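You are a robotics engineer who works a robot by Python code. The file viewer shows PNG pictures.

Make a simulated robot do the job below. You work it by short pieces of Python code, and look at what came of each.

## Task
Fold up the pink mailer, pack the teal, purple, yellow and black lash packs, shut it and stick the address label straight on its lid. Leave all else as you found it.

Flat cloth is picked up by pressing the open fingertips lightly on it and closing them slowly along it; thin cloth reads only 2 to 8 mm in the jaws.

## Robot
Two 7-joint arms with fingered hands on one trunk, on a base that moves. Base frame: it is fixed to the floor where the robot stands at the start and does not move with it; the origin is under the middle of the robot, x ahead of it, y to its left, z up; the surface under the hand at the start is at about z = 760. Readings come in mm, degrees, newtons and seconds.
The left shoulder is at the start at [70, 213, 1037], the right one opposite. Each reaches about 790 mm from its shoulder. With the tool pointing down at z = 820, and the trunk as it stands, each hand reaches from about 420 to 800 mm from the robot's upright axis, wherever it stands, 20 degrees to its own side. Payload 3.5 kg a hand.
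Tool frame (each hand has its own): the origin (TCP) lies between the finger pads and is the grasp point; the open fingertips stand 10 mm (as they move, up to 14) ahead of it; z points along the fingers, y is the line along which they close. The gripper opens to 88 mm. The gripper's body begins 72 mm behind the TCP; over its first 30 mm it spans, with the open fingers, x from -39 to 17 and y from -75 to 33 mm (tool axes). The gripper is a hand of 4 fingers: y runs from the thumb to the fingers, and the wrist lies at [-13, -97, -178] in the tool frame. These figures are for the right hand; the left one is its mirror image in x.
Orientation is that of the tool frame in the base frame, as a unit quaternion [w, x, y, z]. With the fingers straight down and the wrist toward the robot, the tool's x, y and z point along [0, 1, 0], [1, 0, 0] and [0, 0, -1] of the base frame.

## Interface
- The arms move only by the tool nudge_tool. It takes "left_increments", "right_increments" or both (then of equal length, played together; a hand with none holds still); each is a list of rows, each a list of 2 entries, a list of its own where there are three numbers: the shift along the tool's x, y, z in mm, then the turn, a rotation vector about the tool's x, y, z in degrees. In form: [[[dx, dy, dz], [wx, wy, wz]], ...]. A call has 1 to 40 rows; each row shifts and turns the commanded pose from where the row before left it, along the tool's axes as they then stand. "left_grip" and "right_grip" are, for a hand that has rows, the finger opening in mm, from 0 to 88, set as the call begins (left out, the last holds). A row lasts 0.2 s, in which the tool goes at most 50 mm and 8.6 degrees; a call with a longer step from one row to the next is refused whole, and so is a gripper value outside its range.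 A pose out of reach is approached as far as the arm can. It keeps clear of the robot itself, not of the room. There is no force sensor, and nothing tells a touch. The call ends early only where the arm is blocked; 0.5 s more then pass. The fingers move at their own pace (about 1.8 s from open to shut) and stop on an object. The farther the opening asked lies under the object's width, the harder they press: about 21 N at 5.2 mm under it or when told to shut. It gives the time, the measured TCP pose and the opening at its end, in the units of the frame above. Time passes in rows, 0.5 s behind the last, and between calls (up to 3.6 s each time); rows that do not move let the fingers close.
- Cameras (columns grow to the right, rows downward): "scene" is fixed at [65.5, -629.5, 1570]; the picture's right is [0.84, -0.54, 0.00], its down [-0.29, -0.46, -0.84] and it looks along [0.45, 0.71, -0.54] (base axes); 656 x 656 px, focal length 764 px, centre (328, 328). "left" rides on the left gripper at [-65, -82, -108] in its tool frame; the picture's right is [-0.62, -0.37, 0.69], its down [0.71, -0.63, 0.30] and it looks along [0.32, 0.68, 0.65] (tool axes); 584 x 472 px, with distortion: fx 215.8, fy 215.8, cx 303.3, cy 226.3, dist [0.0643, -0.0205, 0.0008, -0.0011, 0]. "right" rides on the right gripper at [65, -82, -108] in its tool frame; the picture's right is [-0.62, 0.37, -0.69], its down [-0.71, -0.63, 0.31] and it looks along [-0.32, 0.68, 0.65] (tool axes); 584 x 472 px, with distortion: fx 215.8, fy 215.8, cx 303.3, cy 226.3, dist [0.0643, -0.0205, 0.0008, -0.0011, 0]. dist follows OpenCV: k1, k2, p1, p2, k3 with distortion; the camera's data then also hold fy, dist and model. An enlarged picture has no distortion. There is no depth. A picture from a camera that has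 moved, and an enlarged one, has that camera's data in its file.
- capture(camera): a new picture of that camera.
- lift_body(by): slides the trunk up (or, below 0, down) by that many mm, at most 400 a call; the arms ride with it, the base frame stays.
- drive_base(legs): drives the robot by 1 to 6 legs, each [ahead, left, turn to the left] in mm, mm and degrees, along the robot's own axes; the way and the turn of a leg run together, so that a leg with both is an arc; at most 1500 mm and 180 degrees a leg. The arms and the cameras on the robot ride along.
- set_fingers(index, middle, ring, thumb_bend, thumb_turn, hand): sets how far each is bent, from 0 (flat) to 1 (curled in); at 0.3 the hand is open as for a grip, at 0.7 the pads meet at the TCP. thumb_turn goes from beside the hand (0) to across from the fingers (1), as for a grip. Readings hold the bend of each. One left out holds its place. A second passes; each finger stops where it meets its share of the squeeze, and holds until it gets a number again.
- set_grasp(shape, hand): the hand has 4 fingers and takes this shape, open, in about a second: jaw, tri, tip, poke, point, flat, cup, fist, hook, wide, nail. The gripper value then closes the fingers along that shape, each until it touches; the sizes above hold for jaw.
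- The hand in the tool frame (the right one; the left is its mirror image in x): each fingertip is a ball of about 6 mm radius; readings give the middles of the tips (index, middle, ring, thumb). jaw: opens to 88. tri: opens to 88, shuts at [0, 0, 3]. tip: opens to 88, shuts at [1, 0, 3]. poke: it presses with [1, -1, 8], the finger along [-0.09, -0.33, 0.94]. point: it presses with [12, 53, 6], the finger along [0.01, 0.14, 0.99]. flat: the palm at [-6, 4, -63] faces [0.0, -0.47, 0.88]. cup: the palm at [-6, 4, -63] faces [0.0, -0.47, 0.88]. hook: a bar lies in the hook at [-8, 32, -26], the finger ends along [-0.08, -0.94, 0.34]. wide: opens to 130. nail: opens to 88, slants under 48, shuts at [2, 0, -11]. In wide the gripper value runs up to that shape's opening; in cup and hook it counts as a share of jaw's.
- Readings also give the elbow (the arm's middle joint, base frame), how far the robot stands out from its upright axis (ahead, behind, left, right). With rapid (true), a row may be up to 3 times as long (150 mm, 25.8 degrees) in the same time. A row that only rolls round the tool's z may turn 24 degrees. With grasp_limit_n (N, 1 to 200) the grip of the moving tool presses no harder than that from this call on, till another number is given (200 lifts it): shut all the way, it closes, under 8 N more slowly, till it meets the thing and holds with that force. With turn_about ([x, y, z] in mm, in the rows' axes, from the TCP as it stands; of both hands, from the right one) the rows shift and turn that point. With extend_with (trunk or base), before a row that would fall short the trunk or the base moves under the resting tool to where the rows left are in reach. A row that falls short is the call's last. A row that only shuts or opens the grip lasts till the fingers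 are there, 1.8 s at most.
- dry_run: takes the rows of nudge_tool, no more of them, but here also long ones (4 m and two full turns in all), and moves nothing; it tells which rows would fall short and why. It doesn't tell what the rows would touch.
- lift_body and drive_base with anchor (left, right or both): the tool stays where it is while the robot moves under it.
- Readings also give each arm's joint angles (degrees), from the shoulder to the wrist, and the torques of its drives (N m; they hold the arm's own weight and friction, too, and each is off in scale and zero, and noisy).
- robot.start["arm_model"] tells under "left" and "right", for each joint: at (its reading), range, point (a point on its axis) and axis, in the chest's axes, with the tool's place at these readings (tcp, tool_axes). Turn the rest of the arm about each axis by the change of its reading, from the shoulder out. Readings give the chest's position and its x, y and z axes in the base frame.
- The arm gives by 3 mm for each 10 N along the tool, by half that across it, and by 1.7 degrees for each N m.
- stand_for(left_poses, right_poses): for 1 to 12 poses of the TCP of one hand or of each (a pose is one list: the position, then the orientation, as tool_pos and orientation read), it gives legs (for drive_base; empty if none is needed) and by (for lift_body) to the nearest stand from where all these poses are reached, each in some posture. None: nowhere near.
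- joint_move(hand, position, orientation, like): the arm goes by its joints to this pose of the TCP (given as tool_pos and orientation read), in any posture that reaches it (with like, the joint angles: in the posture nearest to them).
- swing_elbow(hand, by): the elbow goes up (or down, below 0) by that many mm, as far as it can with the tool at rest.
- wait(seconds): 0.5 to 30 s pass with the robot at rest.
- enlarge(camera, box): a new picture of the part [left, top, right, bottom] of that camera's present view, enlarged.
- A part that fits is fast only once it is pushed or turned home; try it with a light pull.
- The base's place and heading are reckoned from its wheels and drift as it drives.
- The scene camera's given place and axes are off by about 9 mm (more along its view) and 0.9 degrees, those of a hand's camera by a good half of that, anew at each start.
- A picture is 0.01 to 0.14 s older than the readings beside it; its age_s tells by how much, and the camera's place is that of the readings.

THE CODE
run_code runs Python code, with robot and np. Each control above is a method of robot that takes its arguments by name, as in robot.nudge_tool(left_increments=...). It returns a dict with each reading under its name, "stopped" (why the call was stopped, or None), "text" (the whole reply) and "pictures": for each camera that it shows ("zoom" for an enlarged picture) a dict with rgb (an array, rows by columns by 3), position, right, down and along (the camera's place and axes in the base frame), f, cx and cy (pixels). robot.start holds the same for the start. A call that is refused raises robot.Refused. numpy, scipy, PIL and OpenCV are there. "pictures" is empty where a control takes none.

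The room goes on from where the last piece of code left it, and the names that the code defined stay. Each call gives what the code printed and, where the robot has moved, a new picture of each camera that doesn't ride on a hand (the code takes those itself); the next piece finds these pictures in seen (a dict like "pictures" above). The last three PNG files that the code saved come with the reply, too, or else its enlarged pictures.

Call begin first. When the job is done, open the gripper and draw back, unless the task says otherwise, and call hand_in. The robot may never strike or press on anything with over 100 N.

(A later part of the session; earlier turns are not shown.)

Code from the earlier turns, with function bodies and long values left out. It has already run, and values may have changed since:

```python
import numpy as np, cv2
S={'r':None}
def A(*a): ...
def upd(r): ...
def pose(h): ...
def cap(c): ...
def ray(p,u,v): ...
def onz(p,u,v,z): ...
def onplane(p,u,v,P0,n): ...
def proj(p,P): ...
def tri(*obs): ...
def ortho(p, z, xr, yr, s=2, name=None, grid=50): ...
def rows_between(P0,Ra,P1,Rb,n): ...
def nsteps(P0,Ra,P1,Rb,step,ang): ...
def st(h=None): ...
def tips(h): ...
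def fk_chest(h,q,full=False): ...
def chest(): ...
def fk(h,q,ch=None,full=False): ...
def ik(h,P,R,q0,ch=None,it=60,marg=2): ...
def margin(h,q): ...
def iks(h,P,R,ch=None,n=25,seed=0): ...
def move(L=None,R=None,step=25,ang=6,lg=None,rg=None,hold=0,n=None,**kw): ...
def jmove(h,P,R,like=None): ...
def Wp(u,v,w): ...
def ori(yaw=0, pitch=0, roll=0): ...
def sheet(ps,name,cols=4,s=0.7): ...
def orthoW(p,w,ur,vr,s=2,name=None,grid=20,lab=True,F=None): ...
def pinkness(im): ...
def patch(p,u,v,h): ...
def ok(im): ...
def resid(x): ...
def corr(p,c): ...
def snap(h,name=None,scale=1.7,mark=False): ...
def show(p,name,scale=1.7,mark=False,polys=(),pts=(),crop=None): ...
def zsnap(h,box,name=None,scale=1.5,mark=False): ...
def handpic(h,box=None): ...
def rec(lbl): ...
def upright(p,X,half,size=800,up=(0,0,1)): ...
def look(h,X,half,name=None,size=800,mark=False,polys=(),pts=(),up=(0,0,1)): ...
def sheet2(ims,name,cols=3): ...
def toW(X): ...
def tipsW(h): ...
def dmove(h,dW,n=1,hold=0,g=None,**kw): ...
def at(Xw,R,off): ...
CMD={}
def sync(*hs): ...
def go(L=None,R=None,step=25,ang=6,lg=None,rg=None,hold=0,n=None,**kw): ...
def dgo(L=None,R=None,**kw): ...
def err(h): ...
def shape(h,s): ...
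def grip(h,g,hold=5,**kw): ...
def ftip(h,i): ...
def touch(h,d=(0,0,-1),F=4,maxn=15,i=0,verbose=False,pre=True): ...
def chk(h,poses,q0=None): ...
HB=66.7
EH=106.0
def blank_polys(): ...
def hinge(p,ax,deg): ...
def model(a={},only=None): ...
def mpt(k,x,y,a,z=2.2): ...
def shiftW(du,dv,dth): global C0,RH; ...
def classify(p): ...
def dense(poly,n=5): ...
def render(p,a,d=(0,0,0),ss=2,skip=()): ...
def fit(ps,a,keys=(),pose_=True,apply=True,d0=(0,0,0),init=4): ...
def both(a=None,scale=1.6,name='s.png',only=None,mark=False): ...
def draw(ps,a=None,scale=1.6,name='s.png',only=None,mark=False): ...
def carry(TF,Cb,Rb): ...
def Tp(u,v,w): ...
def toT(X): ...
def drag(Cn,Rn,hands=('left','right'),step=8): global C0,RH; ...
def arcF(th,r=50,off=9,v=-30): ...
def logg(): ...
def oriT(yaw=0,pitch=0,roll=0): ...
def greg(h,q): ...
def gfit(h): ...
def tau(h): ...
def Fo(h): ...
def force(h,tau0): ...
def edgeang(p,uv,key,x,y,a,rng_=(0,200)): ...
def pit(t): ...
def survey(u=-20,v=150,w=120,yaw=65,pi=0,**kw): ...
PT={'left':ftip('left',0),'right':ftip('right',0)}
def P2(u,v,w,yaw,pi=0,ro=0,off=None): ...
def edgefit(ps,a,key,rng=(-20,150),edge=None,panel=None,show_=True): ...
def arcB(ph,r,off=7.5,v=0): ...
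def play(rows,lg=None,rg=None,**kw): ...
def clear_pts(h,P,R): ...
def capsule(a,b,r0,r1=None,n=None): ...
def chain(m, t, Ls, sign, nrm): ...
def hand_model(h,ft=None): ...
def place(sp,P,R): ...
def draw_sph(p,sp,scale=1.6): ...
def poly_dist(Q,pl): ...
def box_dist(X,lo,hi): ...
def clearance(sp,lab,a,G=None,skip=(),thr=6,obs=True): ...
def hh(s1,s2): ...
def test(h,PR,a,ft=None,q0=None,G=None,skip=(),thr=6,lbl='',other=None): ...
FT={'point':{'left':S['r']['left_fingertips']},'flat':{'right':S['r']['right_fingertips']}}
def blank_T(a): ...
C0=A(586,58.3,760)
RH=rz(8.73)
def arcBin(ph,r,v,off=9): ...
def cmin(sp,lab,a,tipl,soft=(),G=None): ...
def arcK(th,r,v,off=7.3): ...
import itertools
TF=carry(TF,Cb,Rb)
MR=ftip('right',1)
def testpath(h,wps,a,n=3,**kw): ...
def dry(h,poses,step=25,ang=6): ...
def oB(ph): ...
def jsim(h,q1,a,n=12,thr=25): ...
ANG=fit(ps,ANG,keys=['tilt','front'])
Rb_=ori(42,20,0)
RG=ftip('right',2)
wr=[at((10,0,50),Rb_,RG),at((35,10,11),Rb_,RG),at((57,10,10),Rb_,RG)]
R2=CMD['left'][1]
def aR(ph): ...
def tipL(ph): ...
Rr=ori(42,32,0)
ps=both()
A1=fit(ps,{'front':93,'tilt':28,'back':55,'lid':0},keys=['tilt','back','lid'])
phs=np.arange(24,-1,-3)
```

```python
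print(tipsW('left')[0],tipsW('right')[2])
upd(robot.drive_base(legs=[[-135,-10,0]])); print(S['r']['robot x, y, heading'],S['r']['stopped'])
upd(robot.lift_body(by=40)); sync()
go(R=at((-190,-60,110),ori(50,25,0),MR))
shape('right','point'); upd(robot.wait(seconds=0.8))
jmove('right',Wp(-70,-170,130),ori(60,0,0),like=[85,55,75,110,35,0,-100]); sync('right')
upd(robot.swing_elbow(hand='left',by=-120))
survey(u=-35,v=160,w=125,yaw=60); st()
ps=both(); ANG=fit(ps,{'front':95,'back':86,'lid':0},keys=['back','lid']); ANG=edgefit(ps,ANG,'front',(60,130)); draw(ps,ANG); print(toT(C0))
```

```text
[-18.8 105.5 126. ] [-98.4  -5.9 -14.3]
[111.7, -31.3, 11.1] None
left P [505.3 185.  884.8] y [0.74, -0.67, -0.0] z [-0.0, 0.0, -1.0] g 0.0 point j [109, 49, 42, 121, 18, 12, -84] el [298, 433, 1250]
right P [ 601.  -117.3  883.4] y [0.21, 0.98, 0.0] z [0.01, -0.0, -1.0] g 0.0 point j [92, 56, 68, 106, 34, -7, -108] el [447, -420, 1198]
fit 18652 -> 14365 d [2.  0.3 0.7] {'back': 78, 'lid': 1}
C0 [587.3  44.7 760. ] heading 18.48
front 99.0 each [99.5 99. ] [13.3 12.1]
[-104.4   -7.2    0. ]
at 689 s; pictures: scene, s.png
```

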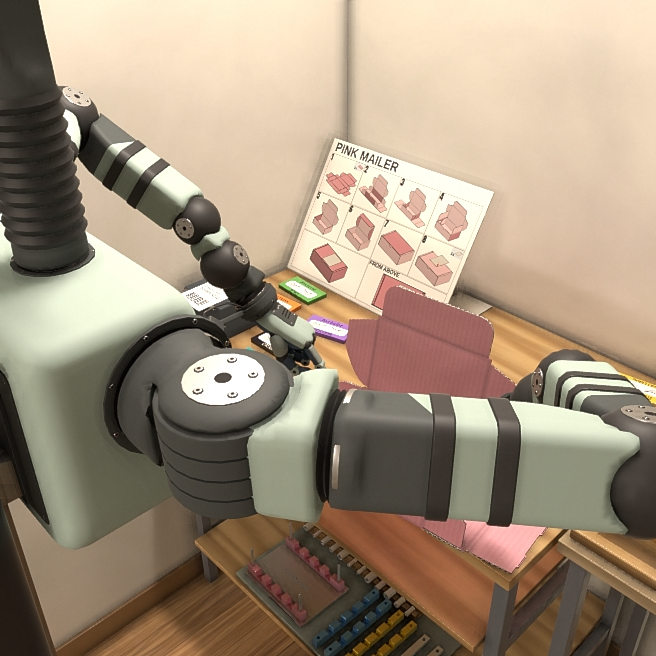

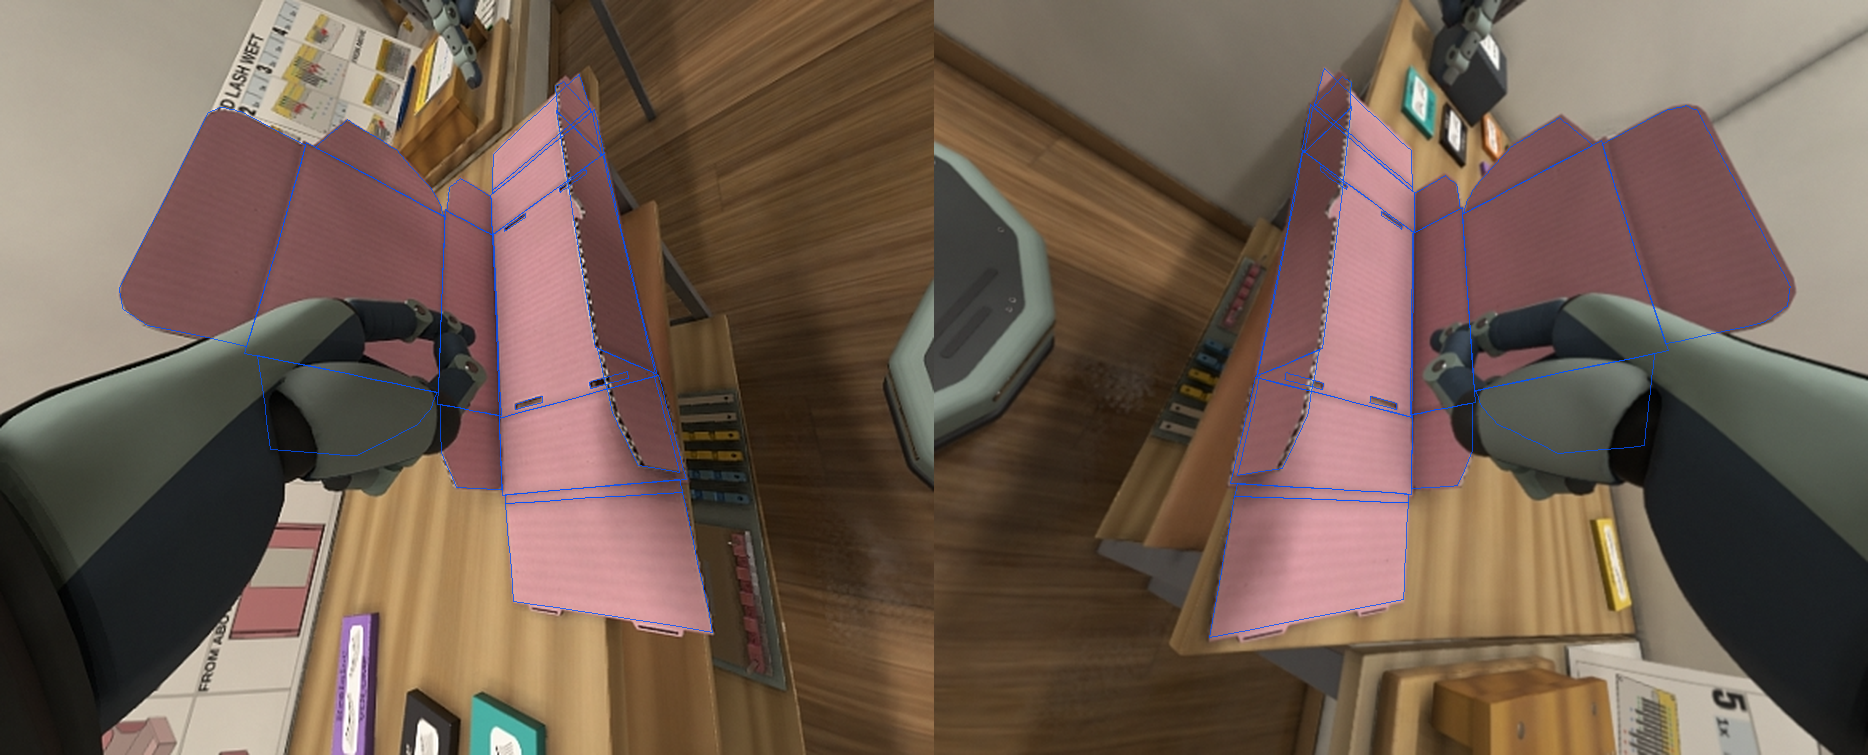

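```python
PT['right']=ftip('right',0); PT['left']=ftip('left',0)
for X,o in (((28,-35,8),(-35,-8,0)),((20,-35,8),(-40,-12,0)),((30,-20,8),(-30,-10,0)),((10,-20,8),(-55,-5,10))):
    q,WL=test('left',at(X,ori(*o),PT['left']),{'front':99,'back':121},thr=20,skip=('t0','f0'),lbl=(X,o))
q,WL=test('left',at((28,-35,8),ori(-35,-8,0),PT['left']),{'front':99,'back':121},thr=0)
for th,o in ((76,(100,5,22)),(76,(105,10,15)),(76,(95,10,25)),(90,(98,5,15)),(105,(90,0,5)),(121,(85,-5,0))):
    test('right',at(arcK(th,52,-70),ori(*o),PT['right']),{'front':99,'back':th+1},thr=8,skip=('t0',),lbl=(th,o),other=WL)
```

```text
((28, -35, 8), (-35, -8, 0)) l e0 m31 [86, 8, 54, 88, 34, 25, -42] {'wrist/tuck': -40, 'flange/tuck': -28, 'flange/lid': -25, 'palm/lid': -15, 'f2/lid': -9, 'f1/lid': -7, 'f2/back': 2, 'wrist/lid': 5, 'f1/back': 6, 'thenar/lid': 7, 't2/lid': 12, 'cam/tuck': 14, 'palm/back': 15, 'thenar/front': 17, 'f3/front': 19} 
((20, -35, 8), (-40, -12, 0)) l e0 m29 [88, 6, 52, 86, 35, 18, -45] {'flange/lid': -32, 'wrist/tuck': -32, 'flange/tuck': -30, 'palm/lid': -16, 'f2/lid': -9, 'f1/lid': -7, 'f2/back': 4, 'thenar/lid': 4, 'cam/tuck': 5, 'wrist/lid': 8, 'f1/back': 9, 't2/lid': 10, 'thenar/front': 13, 'f3/front': 16, 'palm/back': 16, 'cam/lid': 17, 'palm/tuck': 17, 't1/lid': 19} 
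((30, -20, 8), (-30, -10, 0)) l e0 m31 [86, 8, 54, 88, 38, 25, -36] {'wrist/tuck': -43, 'flange/tuck': -30, 'flange/lid': -26, 'palm/lid': -15, 'f2/lid': -8, 'f1/lid': -8, 'f2/back': 3, 'thenar/lid': 4, 'f1/back': 5, 'wrist/lid': 9, 'cam/tuck': 10, 't2/lid': 12, 'palm/back': 15, 'thenar/front': 18, 'flange/dustL': 18, 'cam/lid': 19, 't1/lid': 20, 'palm/tuck': 20} 
((10, -20, 8), (-55, -5, 10)) l e0 m35 [87, 12, 49, 95, 23, 29, -68] {'wrist/tuck': -26, 'flange/tuck': -15, 'flange/lid': -12, 'palm/lid': -10, 'f2/lid': -8, 'f1/lid': 4, 'thenar/front': 5, 'flange/dustL': 5, 'f3/front': 8, 'wrist/lid': 10, 'f2/back': 13, 't2/lid': 17, 'wrist/dustL': 18, 'f3/base': 20, 't3/base': 20} 
 l e0 m31 [86, 8, 54, 88, 34, 25, -42] {'wrist/tuck': -40, 'flange/tuck': -28, 'flange/lid': -25, 'palm/lid': -15, 'f2/lid': -9, 'f1/lid': -7, 'f0/lid': -2, 't0/base': 0} 
(76, (100, 5, 22)) r e83 m23 [79, 6, 36, 25, 0, -83, -103] {'f3/dustR': 0, 't3/dustR': 0, 'f0/back': 4, 'f0/lid': 4, 't3/lid': 4, 'thenar/dustR': 6, 't3/back': 7, 'f3/back': 8, 'f3/beR': 8, 't3/beR': 8} hh 57
(76, (105, 10, 15)) r e83 m24 [78, 7, 40, 26, 0, -83, -113] {'f0/lid': 2, 'f3/dustR': 2, 't3/dustR': 2, 'f0/back': 3, 't3/lid': 5, 't3/back': 6, 'f3/beR': 6, 't3/beR': 6, 'f3/back': 8} hh 57
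(76, (95, 10, 25)) r e89 m24 [76, 9, 42, 26, 0, -84, -101] {'f3/dustR': -1, 't3/dustR': -1, 'f3/beR': 3, 't3/beR': 3, 't3/back': 4, 't3/lid': 4, 'f0/back': 5, 'f3/back': 5, 'f0/lid': 5, 'thenar/dustR': 7} hh 57
(90, (98, 5, 15)) r e51 m24 [78, 7, 37, 26, 0, -79, -107] {'f3/dustR': 1, 't3/dustR': 1, 'f0/lid': 5, 'f0/back': 6, 't3/lid': 6, 'f3/back': 7, 't3/back': 7, 'f3/beR': 7, 't3/beR': 7} hh 48
(105, (90, 0, 5)) r e0 m22 [79, 6, 47, 24, 29, -67, -131] {'f3/dustR': -3, 't3/dustR': -3, 'thenar/dustR': 2, 't3/lid': 3, 'f0/back': 7, 't3/back': 7, 'f0/lid': 7, 'f3/back': 8, 'f3/lid': 8} hh 38
(121, (85, -5, 0)) r e0 m41 [85, 21, 59, 56, 35, -37, -131] {'f3/dustR': 1, 't3/dustR': 1, 't3/lid': 5, 'f3/lid': 7} hh 30
at 689 s; pictures: none, as the robot has not moved
```

```python
c,Cx=chest(); aX={'front':99,'back':122}
res=[]
for shp,fi in (('point',0),('flat',1)):
    sp,lab=hand_model('right',FT[shp]['right']); tl_=['t0','t1','t2'] if shp=='flat' else ['t0']
    for u_,v_,yaw,pi,ro in itertools.product((-20,0,20,35),(40,),(10,30,50,70),(-20,-10,0,10,20,30),(0,-15,-30)):
        PR=at((u_,v_,8.5),ori(yaw,pi,ro),FT[shp]['right'][fi]); W=place(sp,*PR); hard,sf,ob=cmin(W,lab,aX,tl_)
        if hard>2.5:
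            m=~np.isin(lab,tl_+['f0','f1','f2'] if shp=='flat' else ['t0','f0']); d=min([99]+list(clearance(W[m],lab[m],aX,thr=40).values()))
            q,e=ik('right',*PR,S['r']['right_joint angles'],(c+TF[1]@A(45,0,0),Cx))
            if e<1: res.append((d,round(margin('right',q)),shp,u_,yaw,pi,ro))
res.sort(reverse=True); print(res[:12])
for du in (30,60):
  for th,o in ((76,(-98,5,-24)),(90,(-95,5,-18)),(105,(-90,0,-10)),(121,(-85,-5,-5))):
    PR=at(arcK(th,52,70),ori(*o),PT['left']); q,e=ik('left',*PR,S['r']['left_joint angles'],(c+TF[1]@A(du,0,0),Cx)); sp,lab=hand_model('left')
    print(du,th,round(e),np.round(q),clearance(place(sp,*PR),lab,{'front':99,'back':th+1},skip=('t0',),thr=4))
```

```text
[]
30 76 19 [ 68.   4.  42.   8.  -0. -87. -94.] {'f3/dustL': -1, 't3/dustL': -1}
30 90 0 [  80.   16.   44.   41.    7.  -65. -102.] {'f3/dustL': -1, 't3/dustL': -1}
30 105 0 [  90.   25.   43.   69.   11.  -39. -102.] {'f3/dustL': -2, 't3/dustL': -2}
30 121 0 [  95.   28.   43.   84.   15.  -22. -100.] {'f3/dustL': 1, 't3/dustL': 1}
60 76 0 [  76.   11.   42.   30.    7.  -76. -101.] {'f3/dustL': -1, 't3/dustL': -1}
60 90 0 [  84.   22.   43.   57.    8.  -56. -103.] {'f3/dustL': -1, 't3/dustL': -1}
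60 105 0 [  92.   29.   43.   79.   11.  -33. -103.] {'f3/dustL': -2, 't3/dustL': -2}
60 121 0 [  96.   31.   42.   92.   15.  -16. -100.] {'f3/dustL': 1, 't3/dustL': 1}
at 689 s; pictures: none, as the robot has not moved
```

```python
res=[]
for shp,fi in (('point',0),('flat',1),('poke',0)):
    sp,lab=hand_model('right',FT[shp]['right']); tl_=['t0','t1','t2','f0','f1','f2'] if shp=='flat' else ['t0']
    for u_,yaw,pi,ro in itertools.product((-30,-15,0,15,30),(0,20,40,60,80,95),(-15,0,10,20,30),(10,0,-15,-30)):
        PR=at((u_,40,8.5),ori(yaw,pi,ro),FT[shp]['right'][fi]); W=place(sp,*PR)
        if (W[:,2]-W[:,3]).min()<761.5: continue
        Xw=toW(W[:,:3]); T=blank_T(aX); d={}
        for k in ('front','feR','back','lid','tuck','dustR','beR'):
            M=T[k]; d[k]=(poly_dist((Xw-M[:3,3])@M[:3,:3],blank_polys()[k])-W[:,3]).min()
        k=min(d,key=d.get); res.append((round(d[k]),k,shp,u_,yaw,pi,ro))
res.sort(reverse=True); [print(r) for r in res[:16]];
```

```text
(2, 'tuck', 'poke', 0, 80, 0, -30)
(2, 'lid', 'point', 15, 40, 10, 10)
(2, 'front', 'point', 30, 0, 0, 10)
(2, 'front', 'point', 30, 0, 0, 0)
(2, 'front', 'point', 30, 0, 0, -15)
(1, 'tuck', 'flat', 30, 0, -15, 10)
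(1, 'front', 'point', 30, 0, 0, -30)
(0, 'tuck', 'point', 0, 80, 0, -30)
(0, 'front', 'poke', -15, 80, 20, -15)
(0, 'front', 'point', -15, 80, 10, -15)
(0, 'dustR', 'poke', 0, 95, 20, -30)
(0, 'dustR', 'point', -15, 95, 10, -30)
(-1, 'lid', 'poke', 15, 80, 20, -30)
(-1, 'lid', 'point', 30, 60, 10, -30)
(-1, 'lid', 'point', 15, 80, 10, -30)
(-1, 'front', 'poke', 0, 80, 10, -30)
at 689 s; pictures: none, as the robot has not moved
```

```python
survey(u=-70,v=160,w=125,yaw=60)
upd(robot.drive_base(legs=[[60,0,0]])); sync()
ps=both(); Cb,Rb=C0.copy(),RH.copy(); ANG=fit(ps,ANG); TF=carry(TF,Cb,Rb)
def oK(th): return ori(*[np.interp(th,[76,90,105,121],x) for x in ((-100,-96,-90,-85),(5,5,0,-5),(-25,-19,-11,-5))])
wl=[at((20,200,120),ori(-80,0,-10),PT['left']),at((105,195,80),oK(76),PT['left']),at((110,75,55),oK(76),PT['left']),at(arcK(72,52,70),oK(76),PT['left'])]
testpath('left',wl,ANG,n=2,thr=8)
Rr=ori(3,0,0)
wr=[at((10,30,110),ori(20,0,0),PT['right']),at((27,45,60),Rr,PT['right']),at((27,45,14),Rr,PT['right'])]
testpath('right',wr,ANG,n=2,thr=8)
```

```text
fit 16954 -> 15471 d [-1.9 -0.4  0.2] {}
C0 [585.7  43.7 760. ] heading 18.64
0.5 l e0 m26 [112, 58, 37, 118, 19, -6, -98] {} 
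1.0 l e0 m39 [113, 59, 34, 105, 22, -28, -109] {} 
1.5 l e0 m60 [99, 42, 36, 76, 17, -54, -112] {} 
2.0 l e1 m9 [71, 17, 38, 11, 0, -97, -103] {} 
2.5 l e3 m8 [70, 11, 39, 10, 0, -93, -99] {} 
3.0 l e15 m2 [67, 3, 41, 4, 0, -92, -95] {} 
3.5 l e5 m4 [67, 4, 41, 6, 0, -90, -95] {} 
4.0 l e0 m3 [66, 3, 40, 5, 0, -90, -95] {'t0/back': 6, 'f3/dustL': 6, 't3/dustL': 6} 
0.5 r e0 m20 [88, 49, 68, 124, 34, 26, -78] {} 
1.0 r e0 m20 [87, 22, 71, 124, 60, 48, -25] {} 
1.5 r e0 m16 [84, 13, 70, 118, 68, 52, -9] {} 
2.0 r e0 m9 [79, 6, 69, 109, 75, 54, 3] {} 
2.5 r e0 m16 [77, 6, 67, 106, 68, 56, -2] {} 
3.0 r e0 m23 [75, 6, 63, 103, 61, 57, -8] {'thenar/front': 4, 't0/base': 6}
at 692 s; pictures: scene, s.png
```

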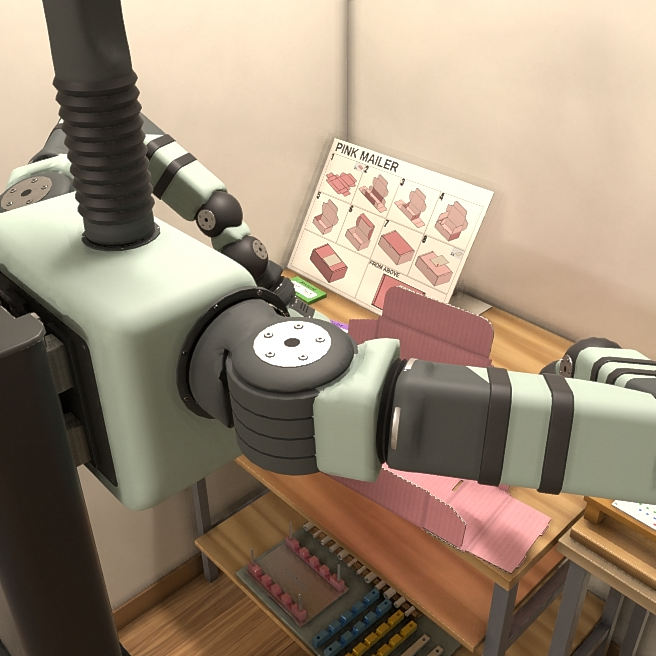

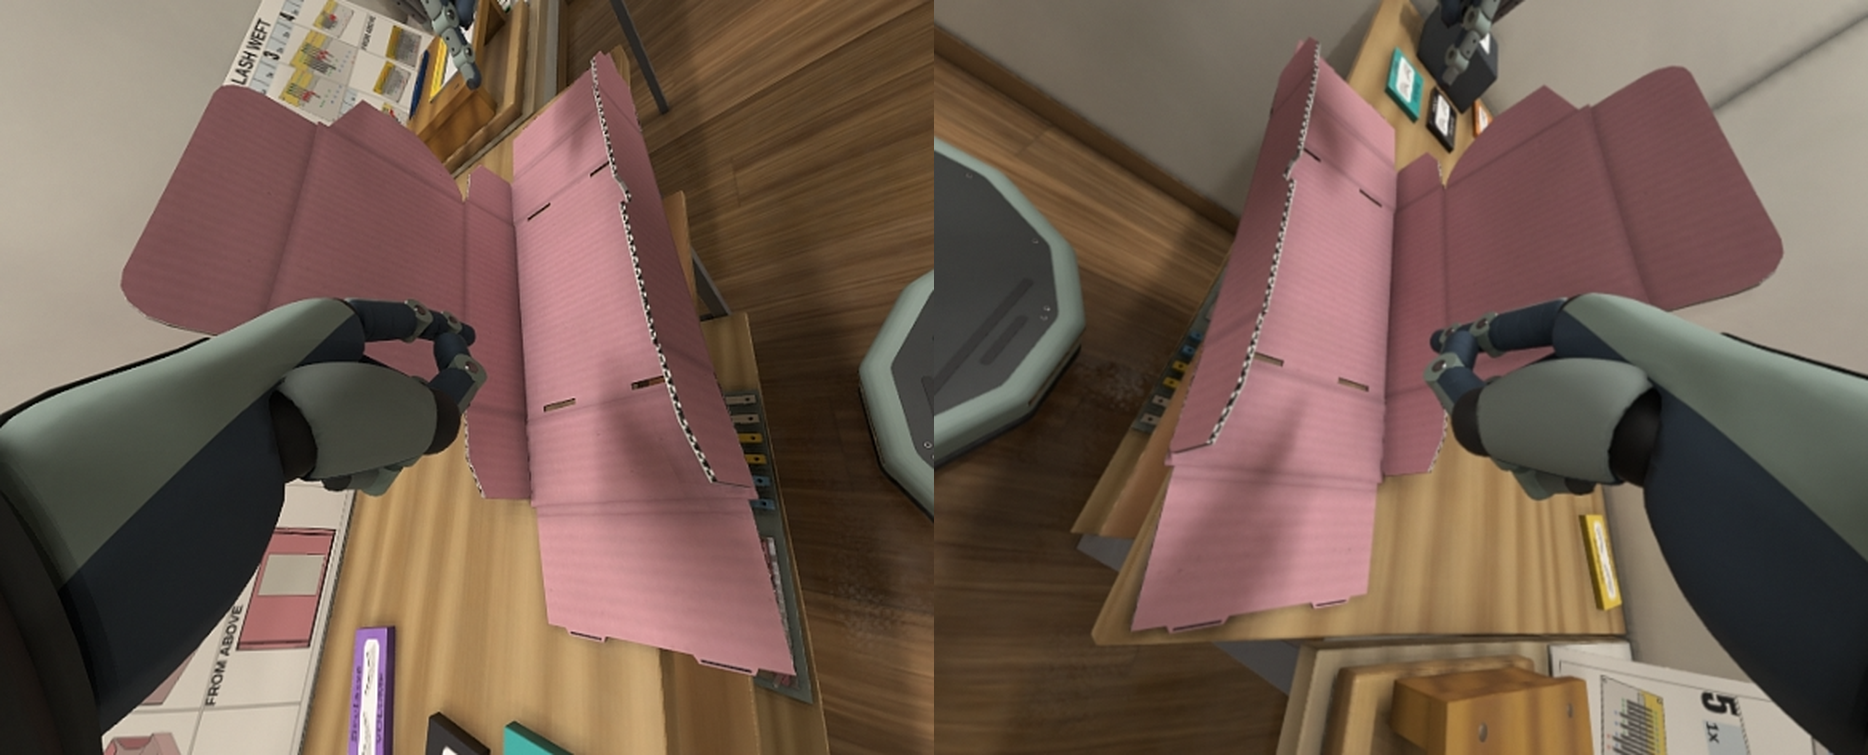

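```python
upd(robot.drive_base(legs=[[30,0,0]])); sync()
def oK(th): return ori(*[np.interp(th,[76,90,105,121],x) for x in ((-98,-96,-90,-85),(5,5,0,-5),(-24,-19,-12,-7))])
wl=[at((20,200,120),ori(-80,0,-10),PT['left']),at((102,195,80),oK(76),PT['left']),at((104,78,55),oK(76),PT['left']),at(arcK(72,52,70),oK(76),PT['left'])]
Rr=ori(10,0,0)
wr=[at((15,10,100),ori(28,0,0),PT['right']),at((28,40,55),Rr,PT['right']),at((28,40,14),Rr,PT['right'])]
dry('left',wl); dry('right',wr)
go(L=wl); go(R=wr,hold=1); tr=touch('right',F=13,maxn=20); st()
ps=both(); ANG=fit(ps,ANG,keys=['back']); draw(ps,ANG)
```

```text
every row is in reach
every row is in reach
touch right tip [33.3 42.4  7.6] F [  1.3   2.2 -13.2] err [1.4 0.5 5.3]
left P [647.2 186.7 798.3] y [0.19, -0.98, 0.09] z [-0.39, -0.15, -0.91] g 0.0 point j [82, 19, 43, 53, 11, -62, -104] el [493, 333, 1146]
right P [562.6  58.3 765. ] y [0.88, 0.48, 0.02] z [0.02, 0.01, -1.0] g 80.6 point j [76, 9, 57, 110, 48, 62, -18] el [594, -184, 1118]
fit 15333 -> 14090 d [-1.1  1.8 -0.6] {'back': 77}
C0 [584.1  45.1 760. ] heading 18.05
at 709 s; pictures: scene, s.png
```

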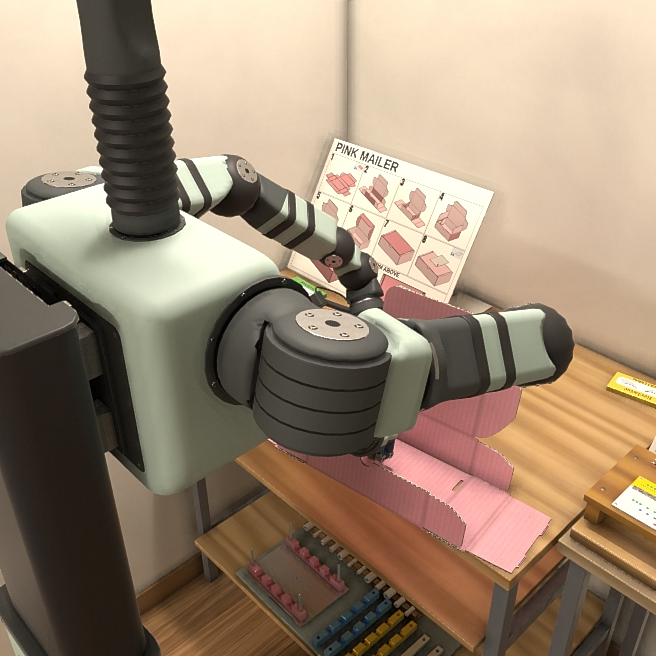

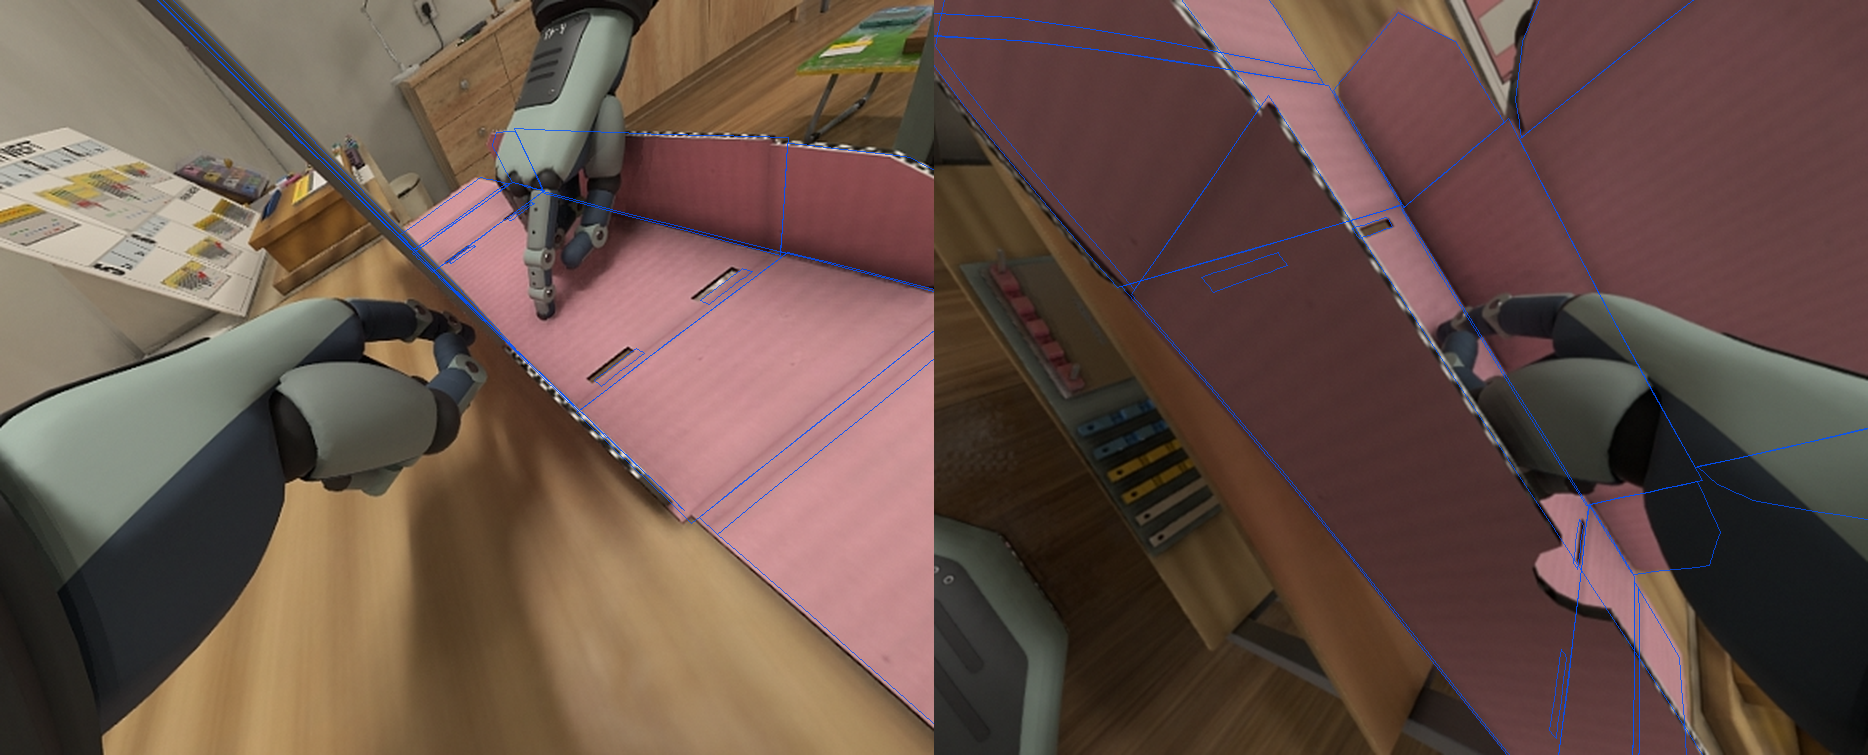

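```python
for a0,a1 in ((72,90),(90,105),(105,114),(114,120)):
    go(L=[at(arcK(t,52,70),oK(t),PT['left']) for t in np.arange(a0+3,a1+1,3)],step=6); upd(robot.wait(seconds=2)); print(a1,tipsW('left')[0],Fo('left'),Fo('right'))
p1=[snap('left'),snap('right')]; A1=fit(p1,{'front':98,'back':120},keys=['back','lid'],apply=False)
upd(robot.wait(seconds=30))
go(L=[at(arcK(t,52,70),oK(t),PT['left']) for t in np.arange(115,74,-5)],step=6,hold=3)
p2=[snap('left'),snap('right')]; A2=fit(p2,{'front':98,'back':92},keys=['back','lid'],apply=False)
sheet2([show(p,None,1.3,polys=model(A1)) for p in p1]+[show(p,None,1.3,polys=model(A2)) for p in p2],'s.png',2)
```

```text
90 [71.1 68.8 55.7] [-0.6 -0.5 -0.4] [  1.5   3.1 -14.8]
105 [59.7 69.4 54.6] [-1.8  0.4 -1. ] [  1.3   2.5 -14.4]
114 [49.8 70.  53.9] [-2.7 -0.2 -0.6] [ -1.    1.  -11.9]
120 [46.7 68.5 51.9] [-3.4 -1.2 -1.1] [  0.6   1.9 -15.5]
fit 18923 -> 15381 d [ 1.4 -1.6  0.3] {'back': 118, 'lid': 0}
fit 16637 -> 14138 d [ 1.1 -1.4  0.5] {'back': 94, 'lid': 0}
at 756 s; pictures: scene, s.png
```

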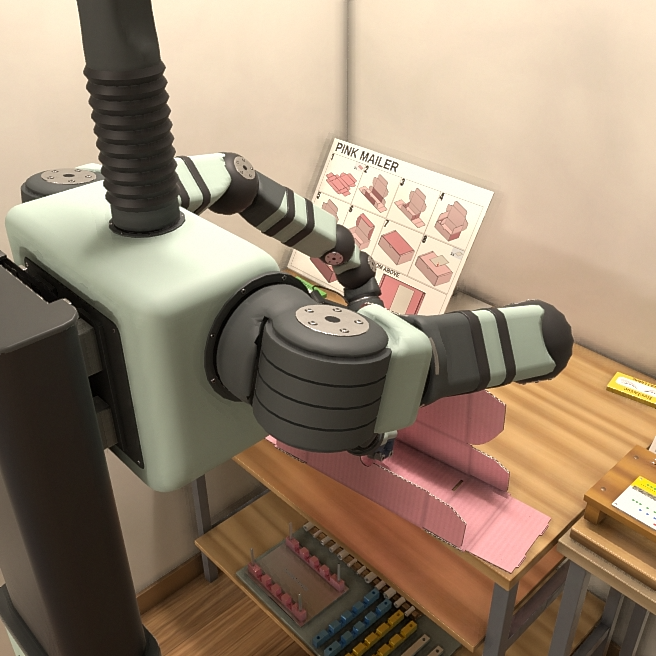

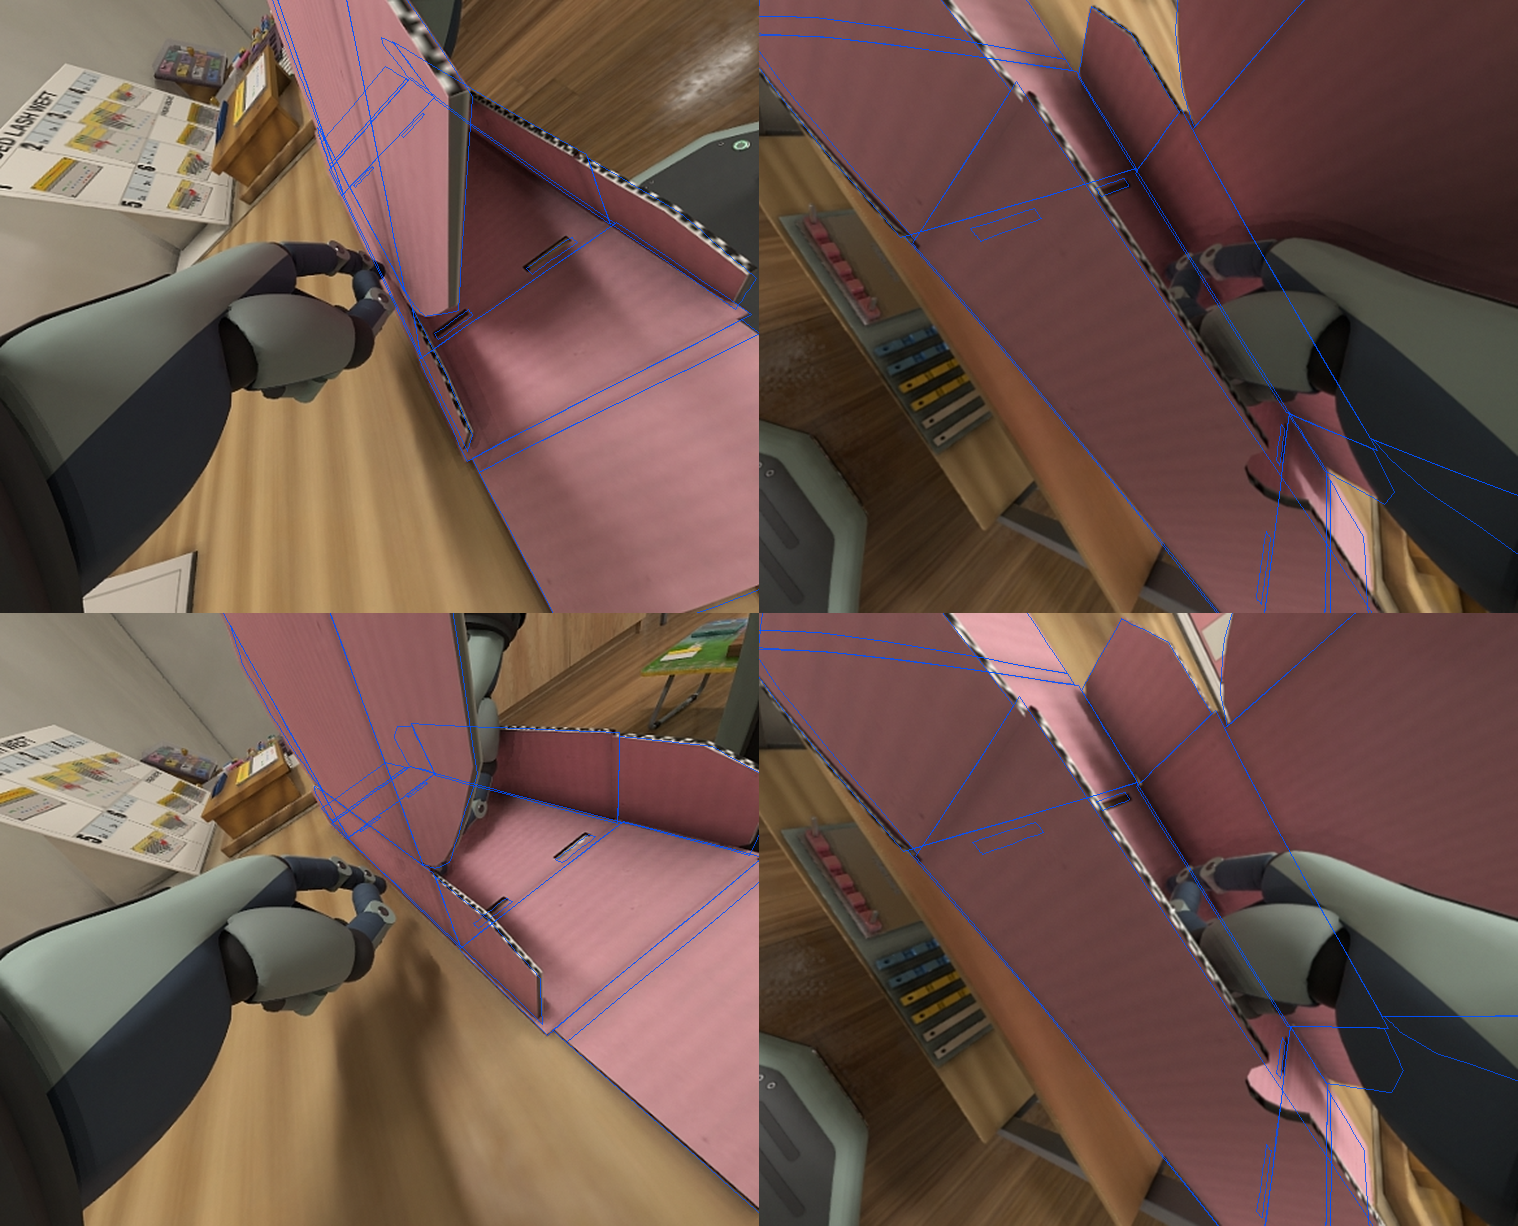

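```python
shiftW(1.2,-1.5,0.4); ANG={'front':99,'back':94}
go(L=[at((102,195,75),oK(76),PT['left']),at((40,215,100),ori(-80,0,-10),PT['left']),at((-20,190,120),ori(-70,0,0),PT['left'])])
go(R=[at((28,40,55),Rr,PT['right']),at((15,10,100),ori(28,0,0),PT['right']),at((0,-110,120),ori(60,0,0),PT['right'])])
upd(robot.drive_base(legs=[[-70,0,0]])); sync()
survey(u=-35,v=160,w=125,yaw=60); st()
ps=both(); Cb,Rb=C0.copy(),RH.copy(); ANG=fit(ps,ANG,keys=['back']); TF=carry(TF,Cb,Rb); ANG=edgefit(ps,ANG,'front',(60,130)); draw(ps,ANG); print(toT(C0))
def arcFin(th,r,v,off=7.3):
    t=np.radians(th); return (-HB-r*np.cos(t)+off*np.sin(t), v, 1.2+r*np.sin(t)+off*np.cos(t))
q,WL=test('left',at((15,15,8),ori(-55,-8,0),PT['left']),ANG,thr=12,skip=('t0','f0'))
for th in (102,85,65): test('right',at(arcFin(th,50,-35),ori(75,0,12),PT['right']),{**ANG,'front':th-1},thr=8,skip=('t0',),other=WL)
```

```text
left P [500.6 187.7 885.9] y [0.75, -0.66, -0.0] z [-0.0, 0.0, -1.0] g 0.0 point j [109, 53, 40, 127, 18, 16, -85] el [308, 448, 1249]
right P [ 602.5 -119.6  885.8] y [0.2, 0.98, -0.0] z [-0.0, -0.0, -1.0] g 80.5 point j [97, 58, 60, 111, 30, -6, -106] el [462, -426, 1214]
fit 16222 -> 15545 d [ 0.9 -1.2  0.1] {'back': 95}
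C0 [586.9  43.2 760. ] heading 18.57
front 99.0 each [100.   98.5] [12.4 12.1]
[-104.3   -6.9    0. ]
 l e0 m43 [89, 20, 46, 98, 19, 19, -68] {} 
 r e0 m53 [85, 37, 58, 91, 26, -22, -110] {'f0/front': 1, 't3/front': 2, 'f3/front': 6} hh 67
 r e0 m48 [86, 40, 58, 96, 26, -20, -110] {'t3/front': 4, 'f3/front': 5, 'f0/front': 6} hh 74
 r e0 m45 [85, 42, 57, 99, 26, -17, -111] {'f3/front': 8, 't3/front': 8} hh 84
at 767 s; pictures: scene, s.png
```

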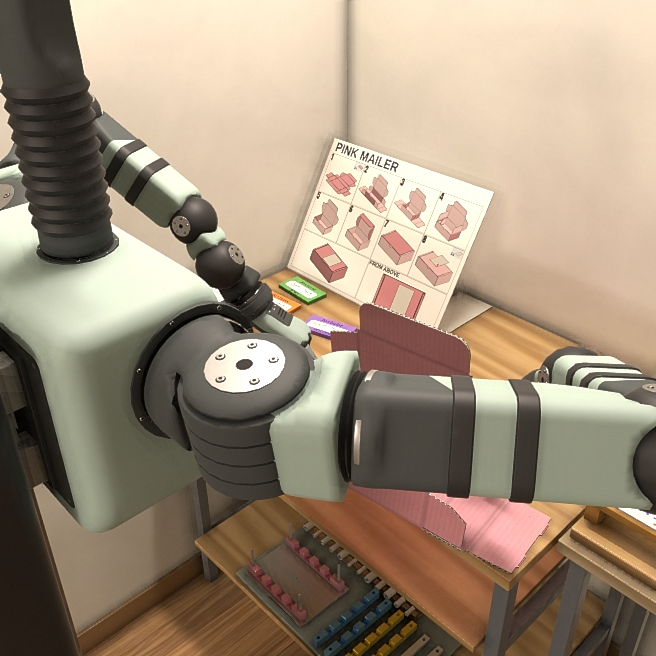

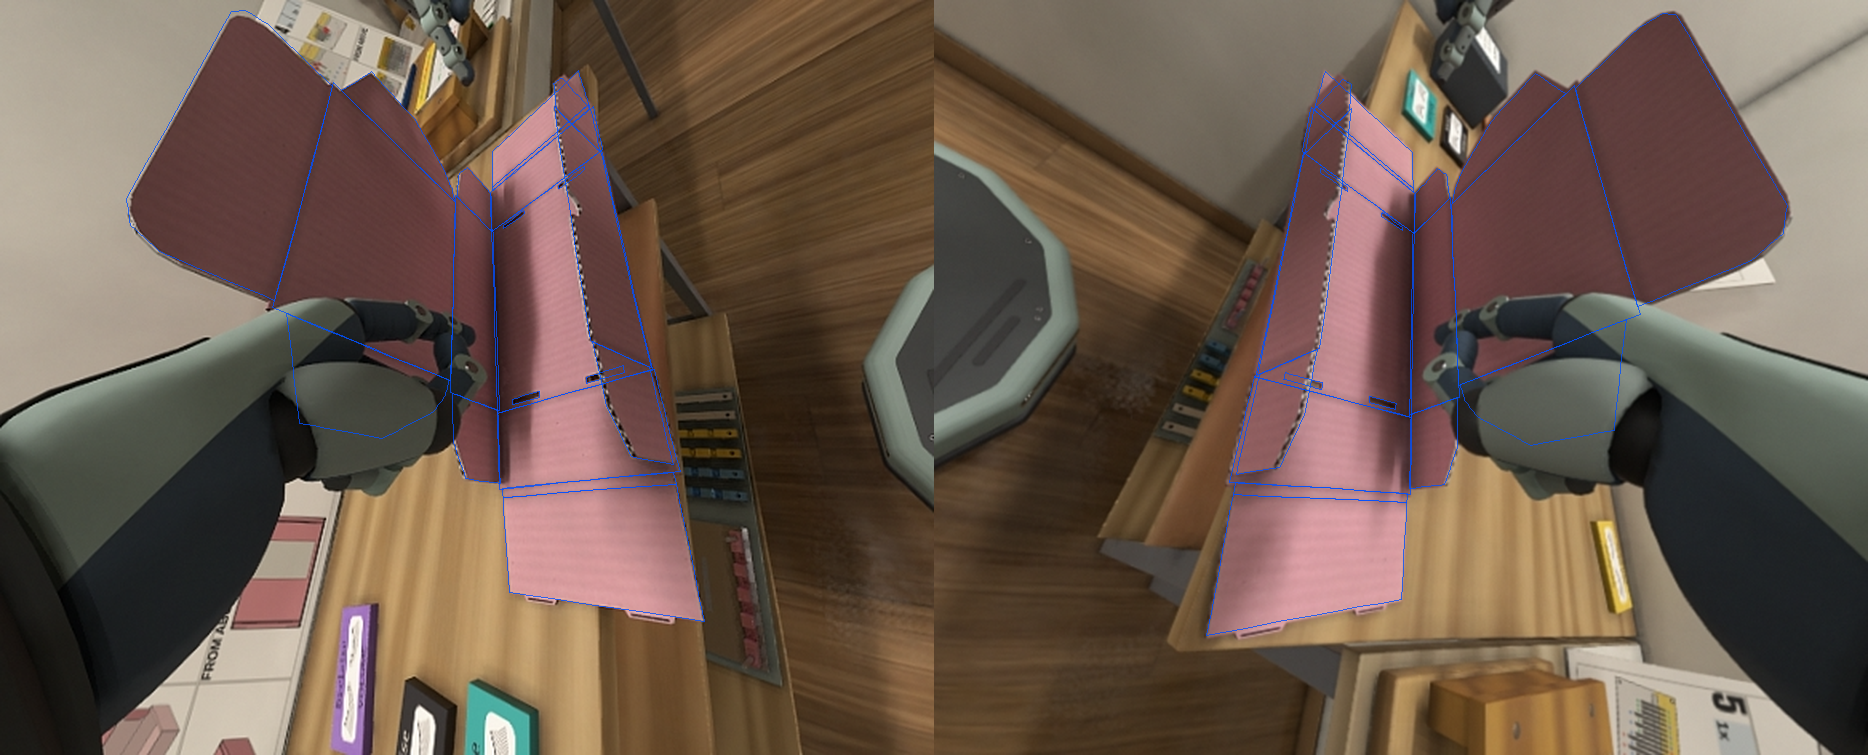

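```python
Rl=ori(-55,-8,0); Rr=ori(75,0,12)
go(L=[at((10,25,90),Rl,PT['left']),at((15,15,14),Rl,PT['left'])],hold=1); tl=touch('left',F=10,maxn=20)
go(R=[at((-30,-45,100),Rr,PT['right']),at(arcFin(112,50,-35),Rr,PT['right'])])
def easeF(th,secs):
    go(R=[at(arcFin(t,50,-35),Rr,PT['right']) for t in np.arange(100,th-1,-5)],step=6); print(Fo('right'))
    a=edgefit([snap('left')],ANG,'front',(50,130))
    upd(robot.wait(seconds=secs))
    go(R=[at(arcFin(t,50,-35),Rr,PT['right']) for t in np.arange(th+5,111,5)],step=6,hold=2)
    return edgefit([snap('left'),snap('right')],ANG,'front',(50,130))
ANG=easeF(75,8)
ps=both(ANG)
```

```text
touch left tip [14.6 13.7  8. ] F [ -0.1   0.4 -10.1] err [ 0.7 -0.7  5.6]
[-1.5  2.5 -2.2]
front 80.5 each [80.5] [14.3]
front 88.0 each [89.5 87. ] [15.3 15.6]
at 790 s; pictures: scene, s.png
```

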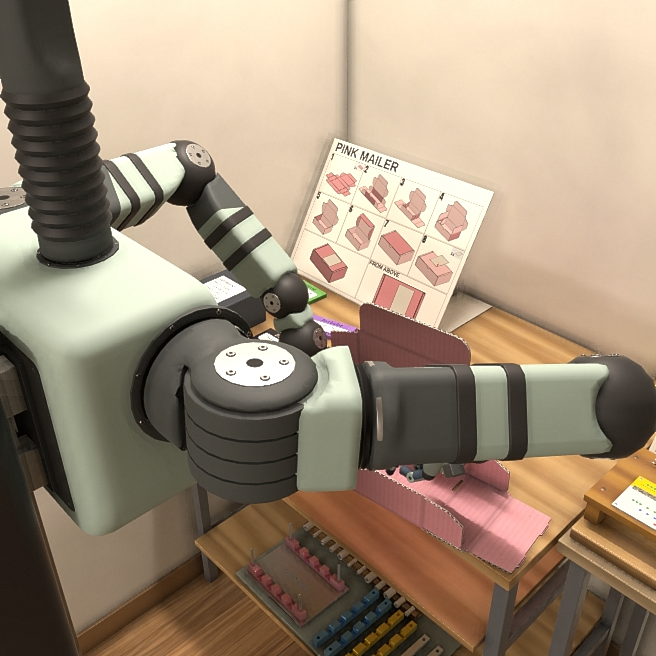

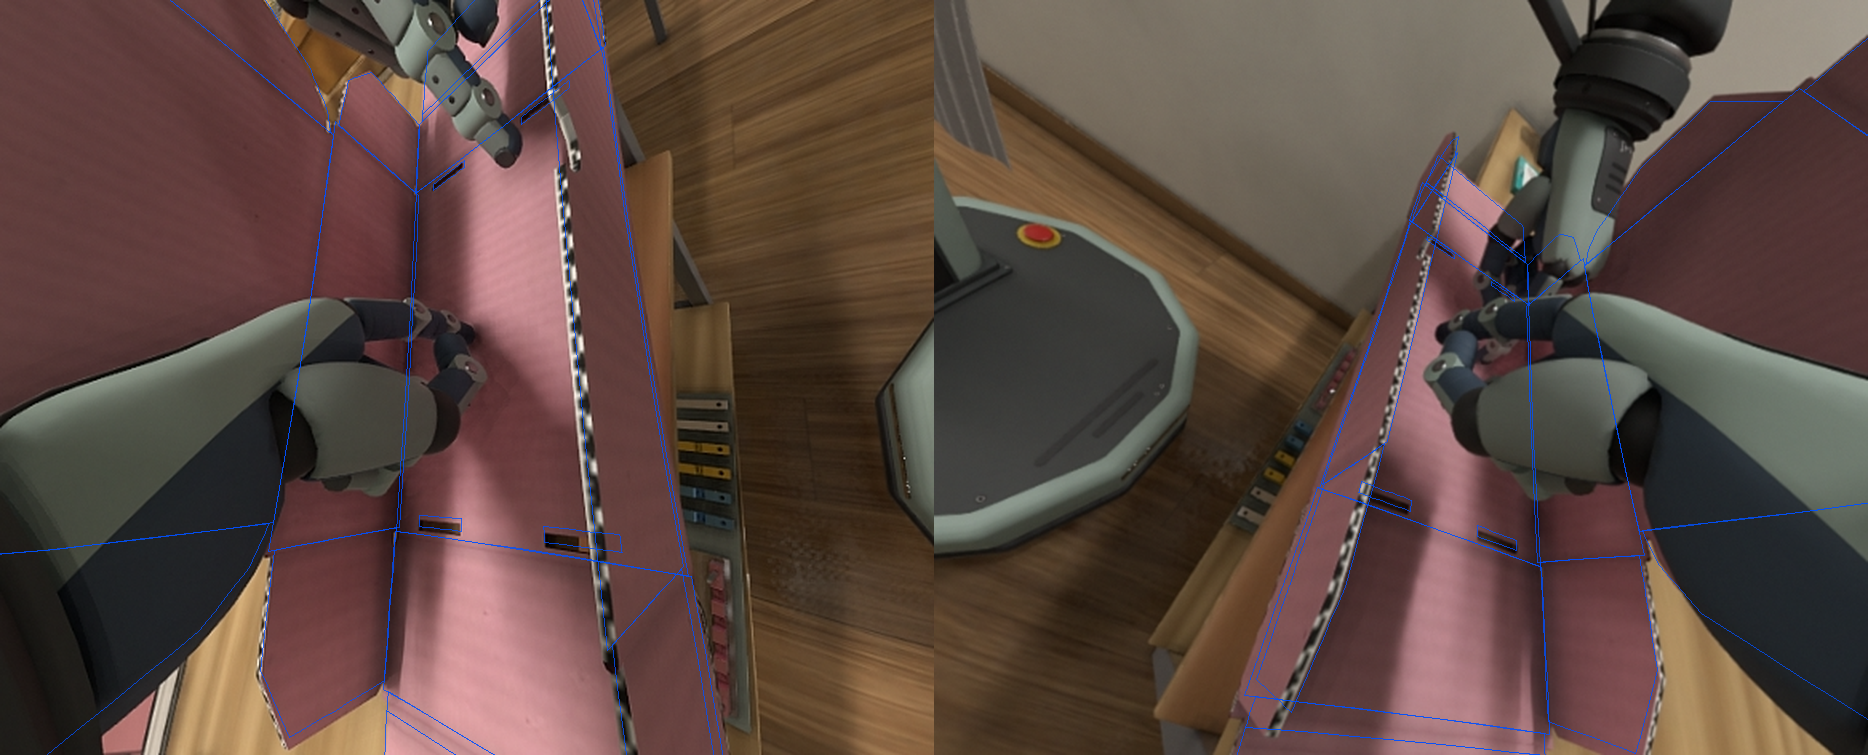

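```python
dmove('left',(0,0,-1.5)); print(Fo('left'))
ps=both(); ANG=fit(ps,ANG,keys=['back'])
def earpt(fb,s,al,r=42,w=40,off=7.5):
    """fb=-1 front,+1 back; s=+1 left,-1 right; al=ear angle"""
    t=np.radians(al); d=A(-fb*np.sin(t),s*np.cos(t)); n=A(fb*np.cos(t),s*np.sin(t))
    p=A(fb*HB,s*EH)+r*d+off*n; return (p[0],p[1],w)
def earori(fb,s,al):
    if fb<0: o=(np.interp(al,[0,118],[55,75]),10,0)
    else: o=(np.interp(al,[0,40,90,118],[92,85,65,60]),np.interp(al,[0,40,118],[28,22,12]),np.interp(al,[0,40,118],[8,0,-5]))
    return ori(-s*o[0],o[1],-s*o[2])
WL=place(hand_model('left')[0],*pose('left'))
for fb,k in ((-1,'feR'),(1,'beR')):
    q=None
    for al in (-10,20,50,90,118): q,_=test('right',at(earpt(fb,-1,al,w=40 if fb<0 else 36),earori(fb,-1,al),PT['right']),{**ANG,'back':92,'feR':92,k:max(al,0)},thr=10,skip=('t0',),other=WL,lbl=(k,al),q0=q)
```

```text
[  0.5  -0.1 -14.6]
fit 15032 -> 13920 d [-1.3 -0.7  0. ] {'back': 95}
C0 [585.9  42.2 760. ] heading 18.61
('feR', -10) r e0 m35 [78, 69, 54, 109, 5, -7, -123] {'f0/feR': 5} hh 173
('feR', 20) r e0 m41 [79, 65, 55, 103, 7, -12, -122] {'f0/feR': -2} hh 164
('feR', 50) r e0 m47 [80, 59, 56, 97, 9, -18, -123] {'f0/feR': -1} hh 148
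('feR', 90) r e0 m48 [81, 52, 56, 91, 11, -23, -124] {'f0/feR': 0} hh 120
('feR', 118) r e0 m47 [81, 48, 56, 89, 12, -25, -125] {'f0/feR': 1} hh 101
('beR', -10) r e70 m22 [66, 22, 61, 24, 0, -85, -122] {'cam/wood': -22, 'flange/wood': -17, 'palm/wood': -7, 'wrist/wood': -1} hh 158
('beR', 20) r e31 m22 [65, 24, 60, 24, 0, -81, -124] {'flange/wood': -7, 'palm/wood': -6, 'f0/beR': 4} hh 153
('beR', 50) r e0 m45 [70, 34, 59, 47, 0, -61, -124] {'f0/beR': 3, 'palm/wood': 7, 'flange/wood': 8} hh 140
('beR', 90) r e0 m52 [75, 49, 59, 82, 1, -24, -120] {'f0/beR': 1} hh 113
('beR', 118) r e0 m53 [77, 49, 59, 91, 3, -9, -118] {'f0/beR': 0, 't3/feR': 9} hh 93
at 790 s; pictures: scene, s.png
```

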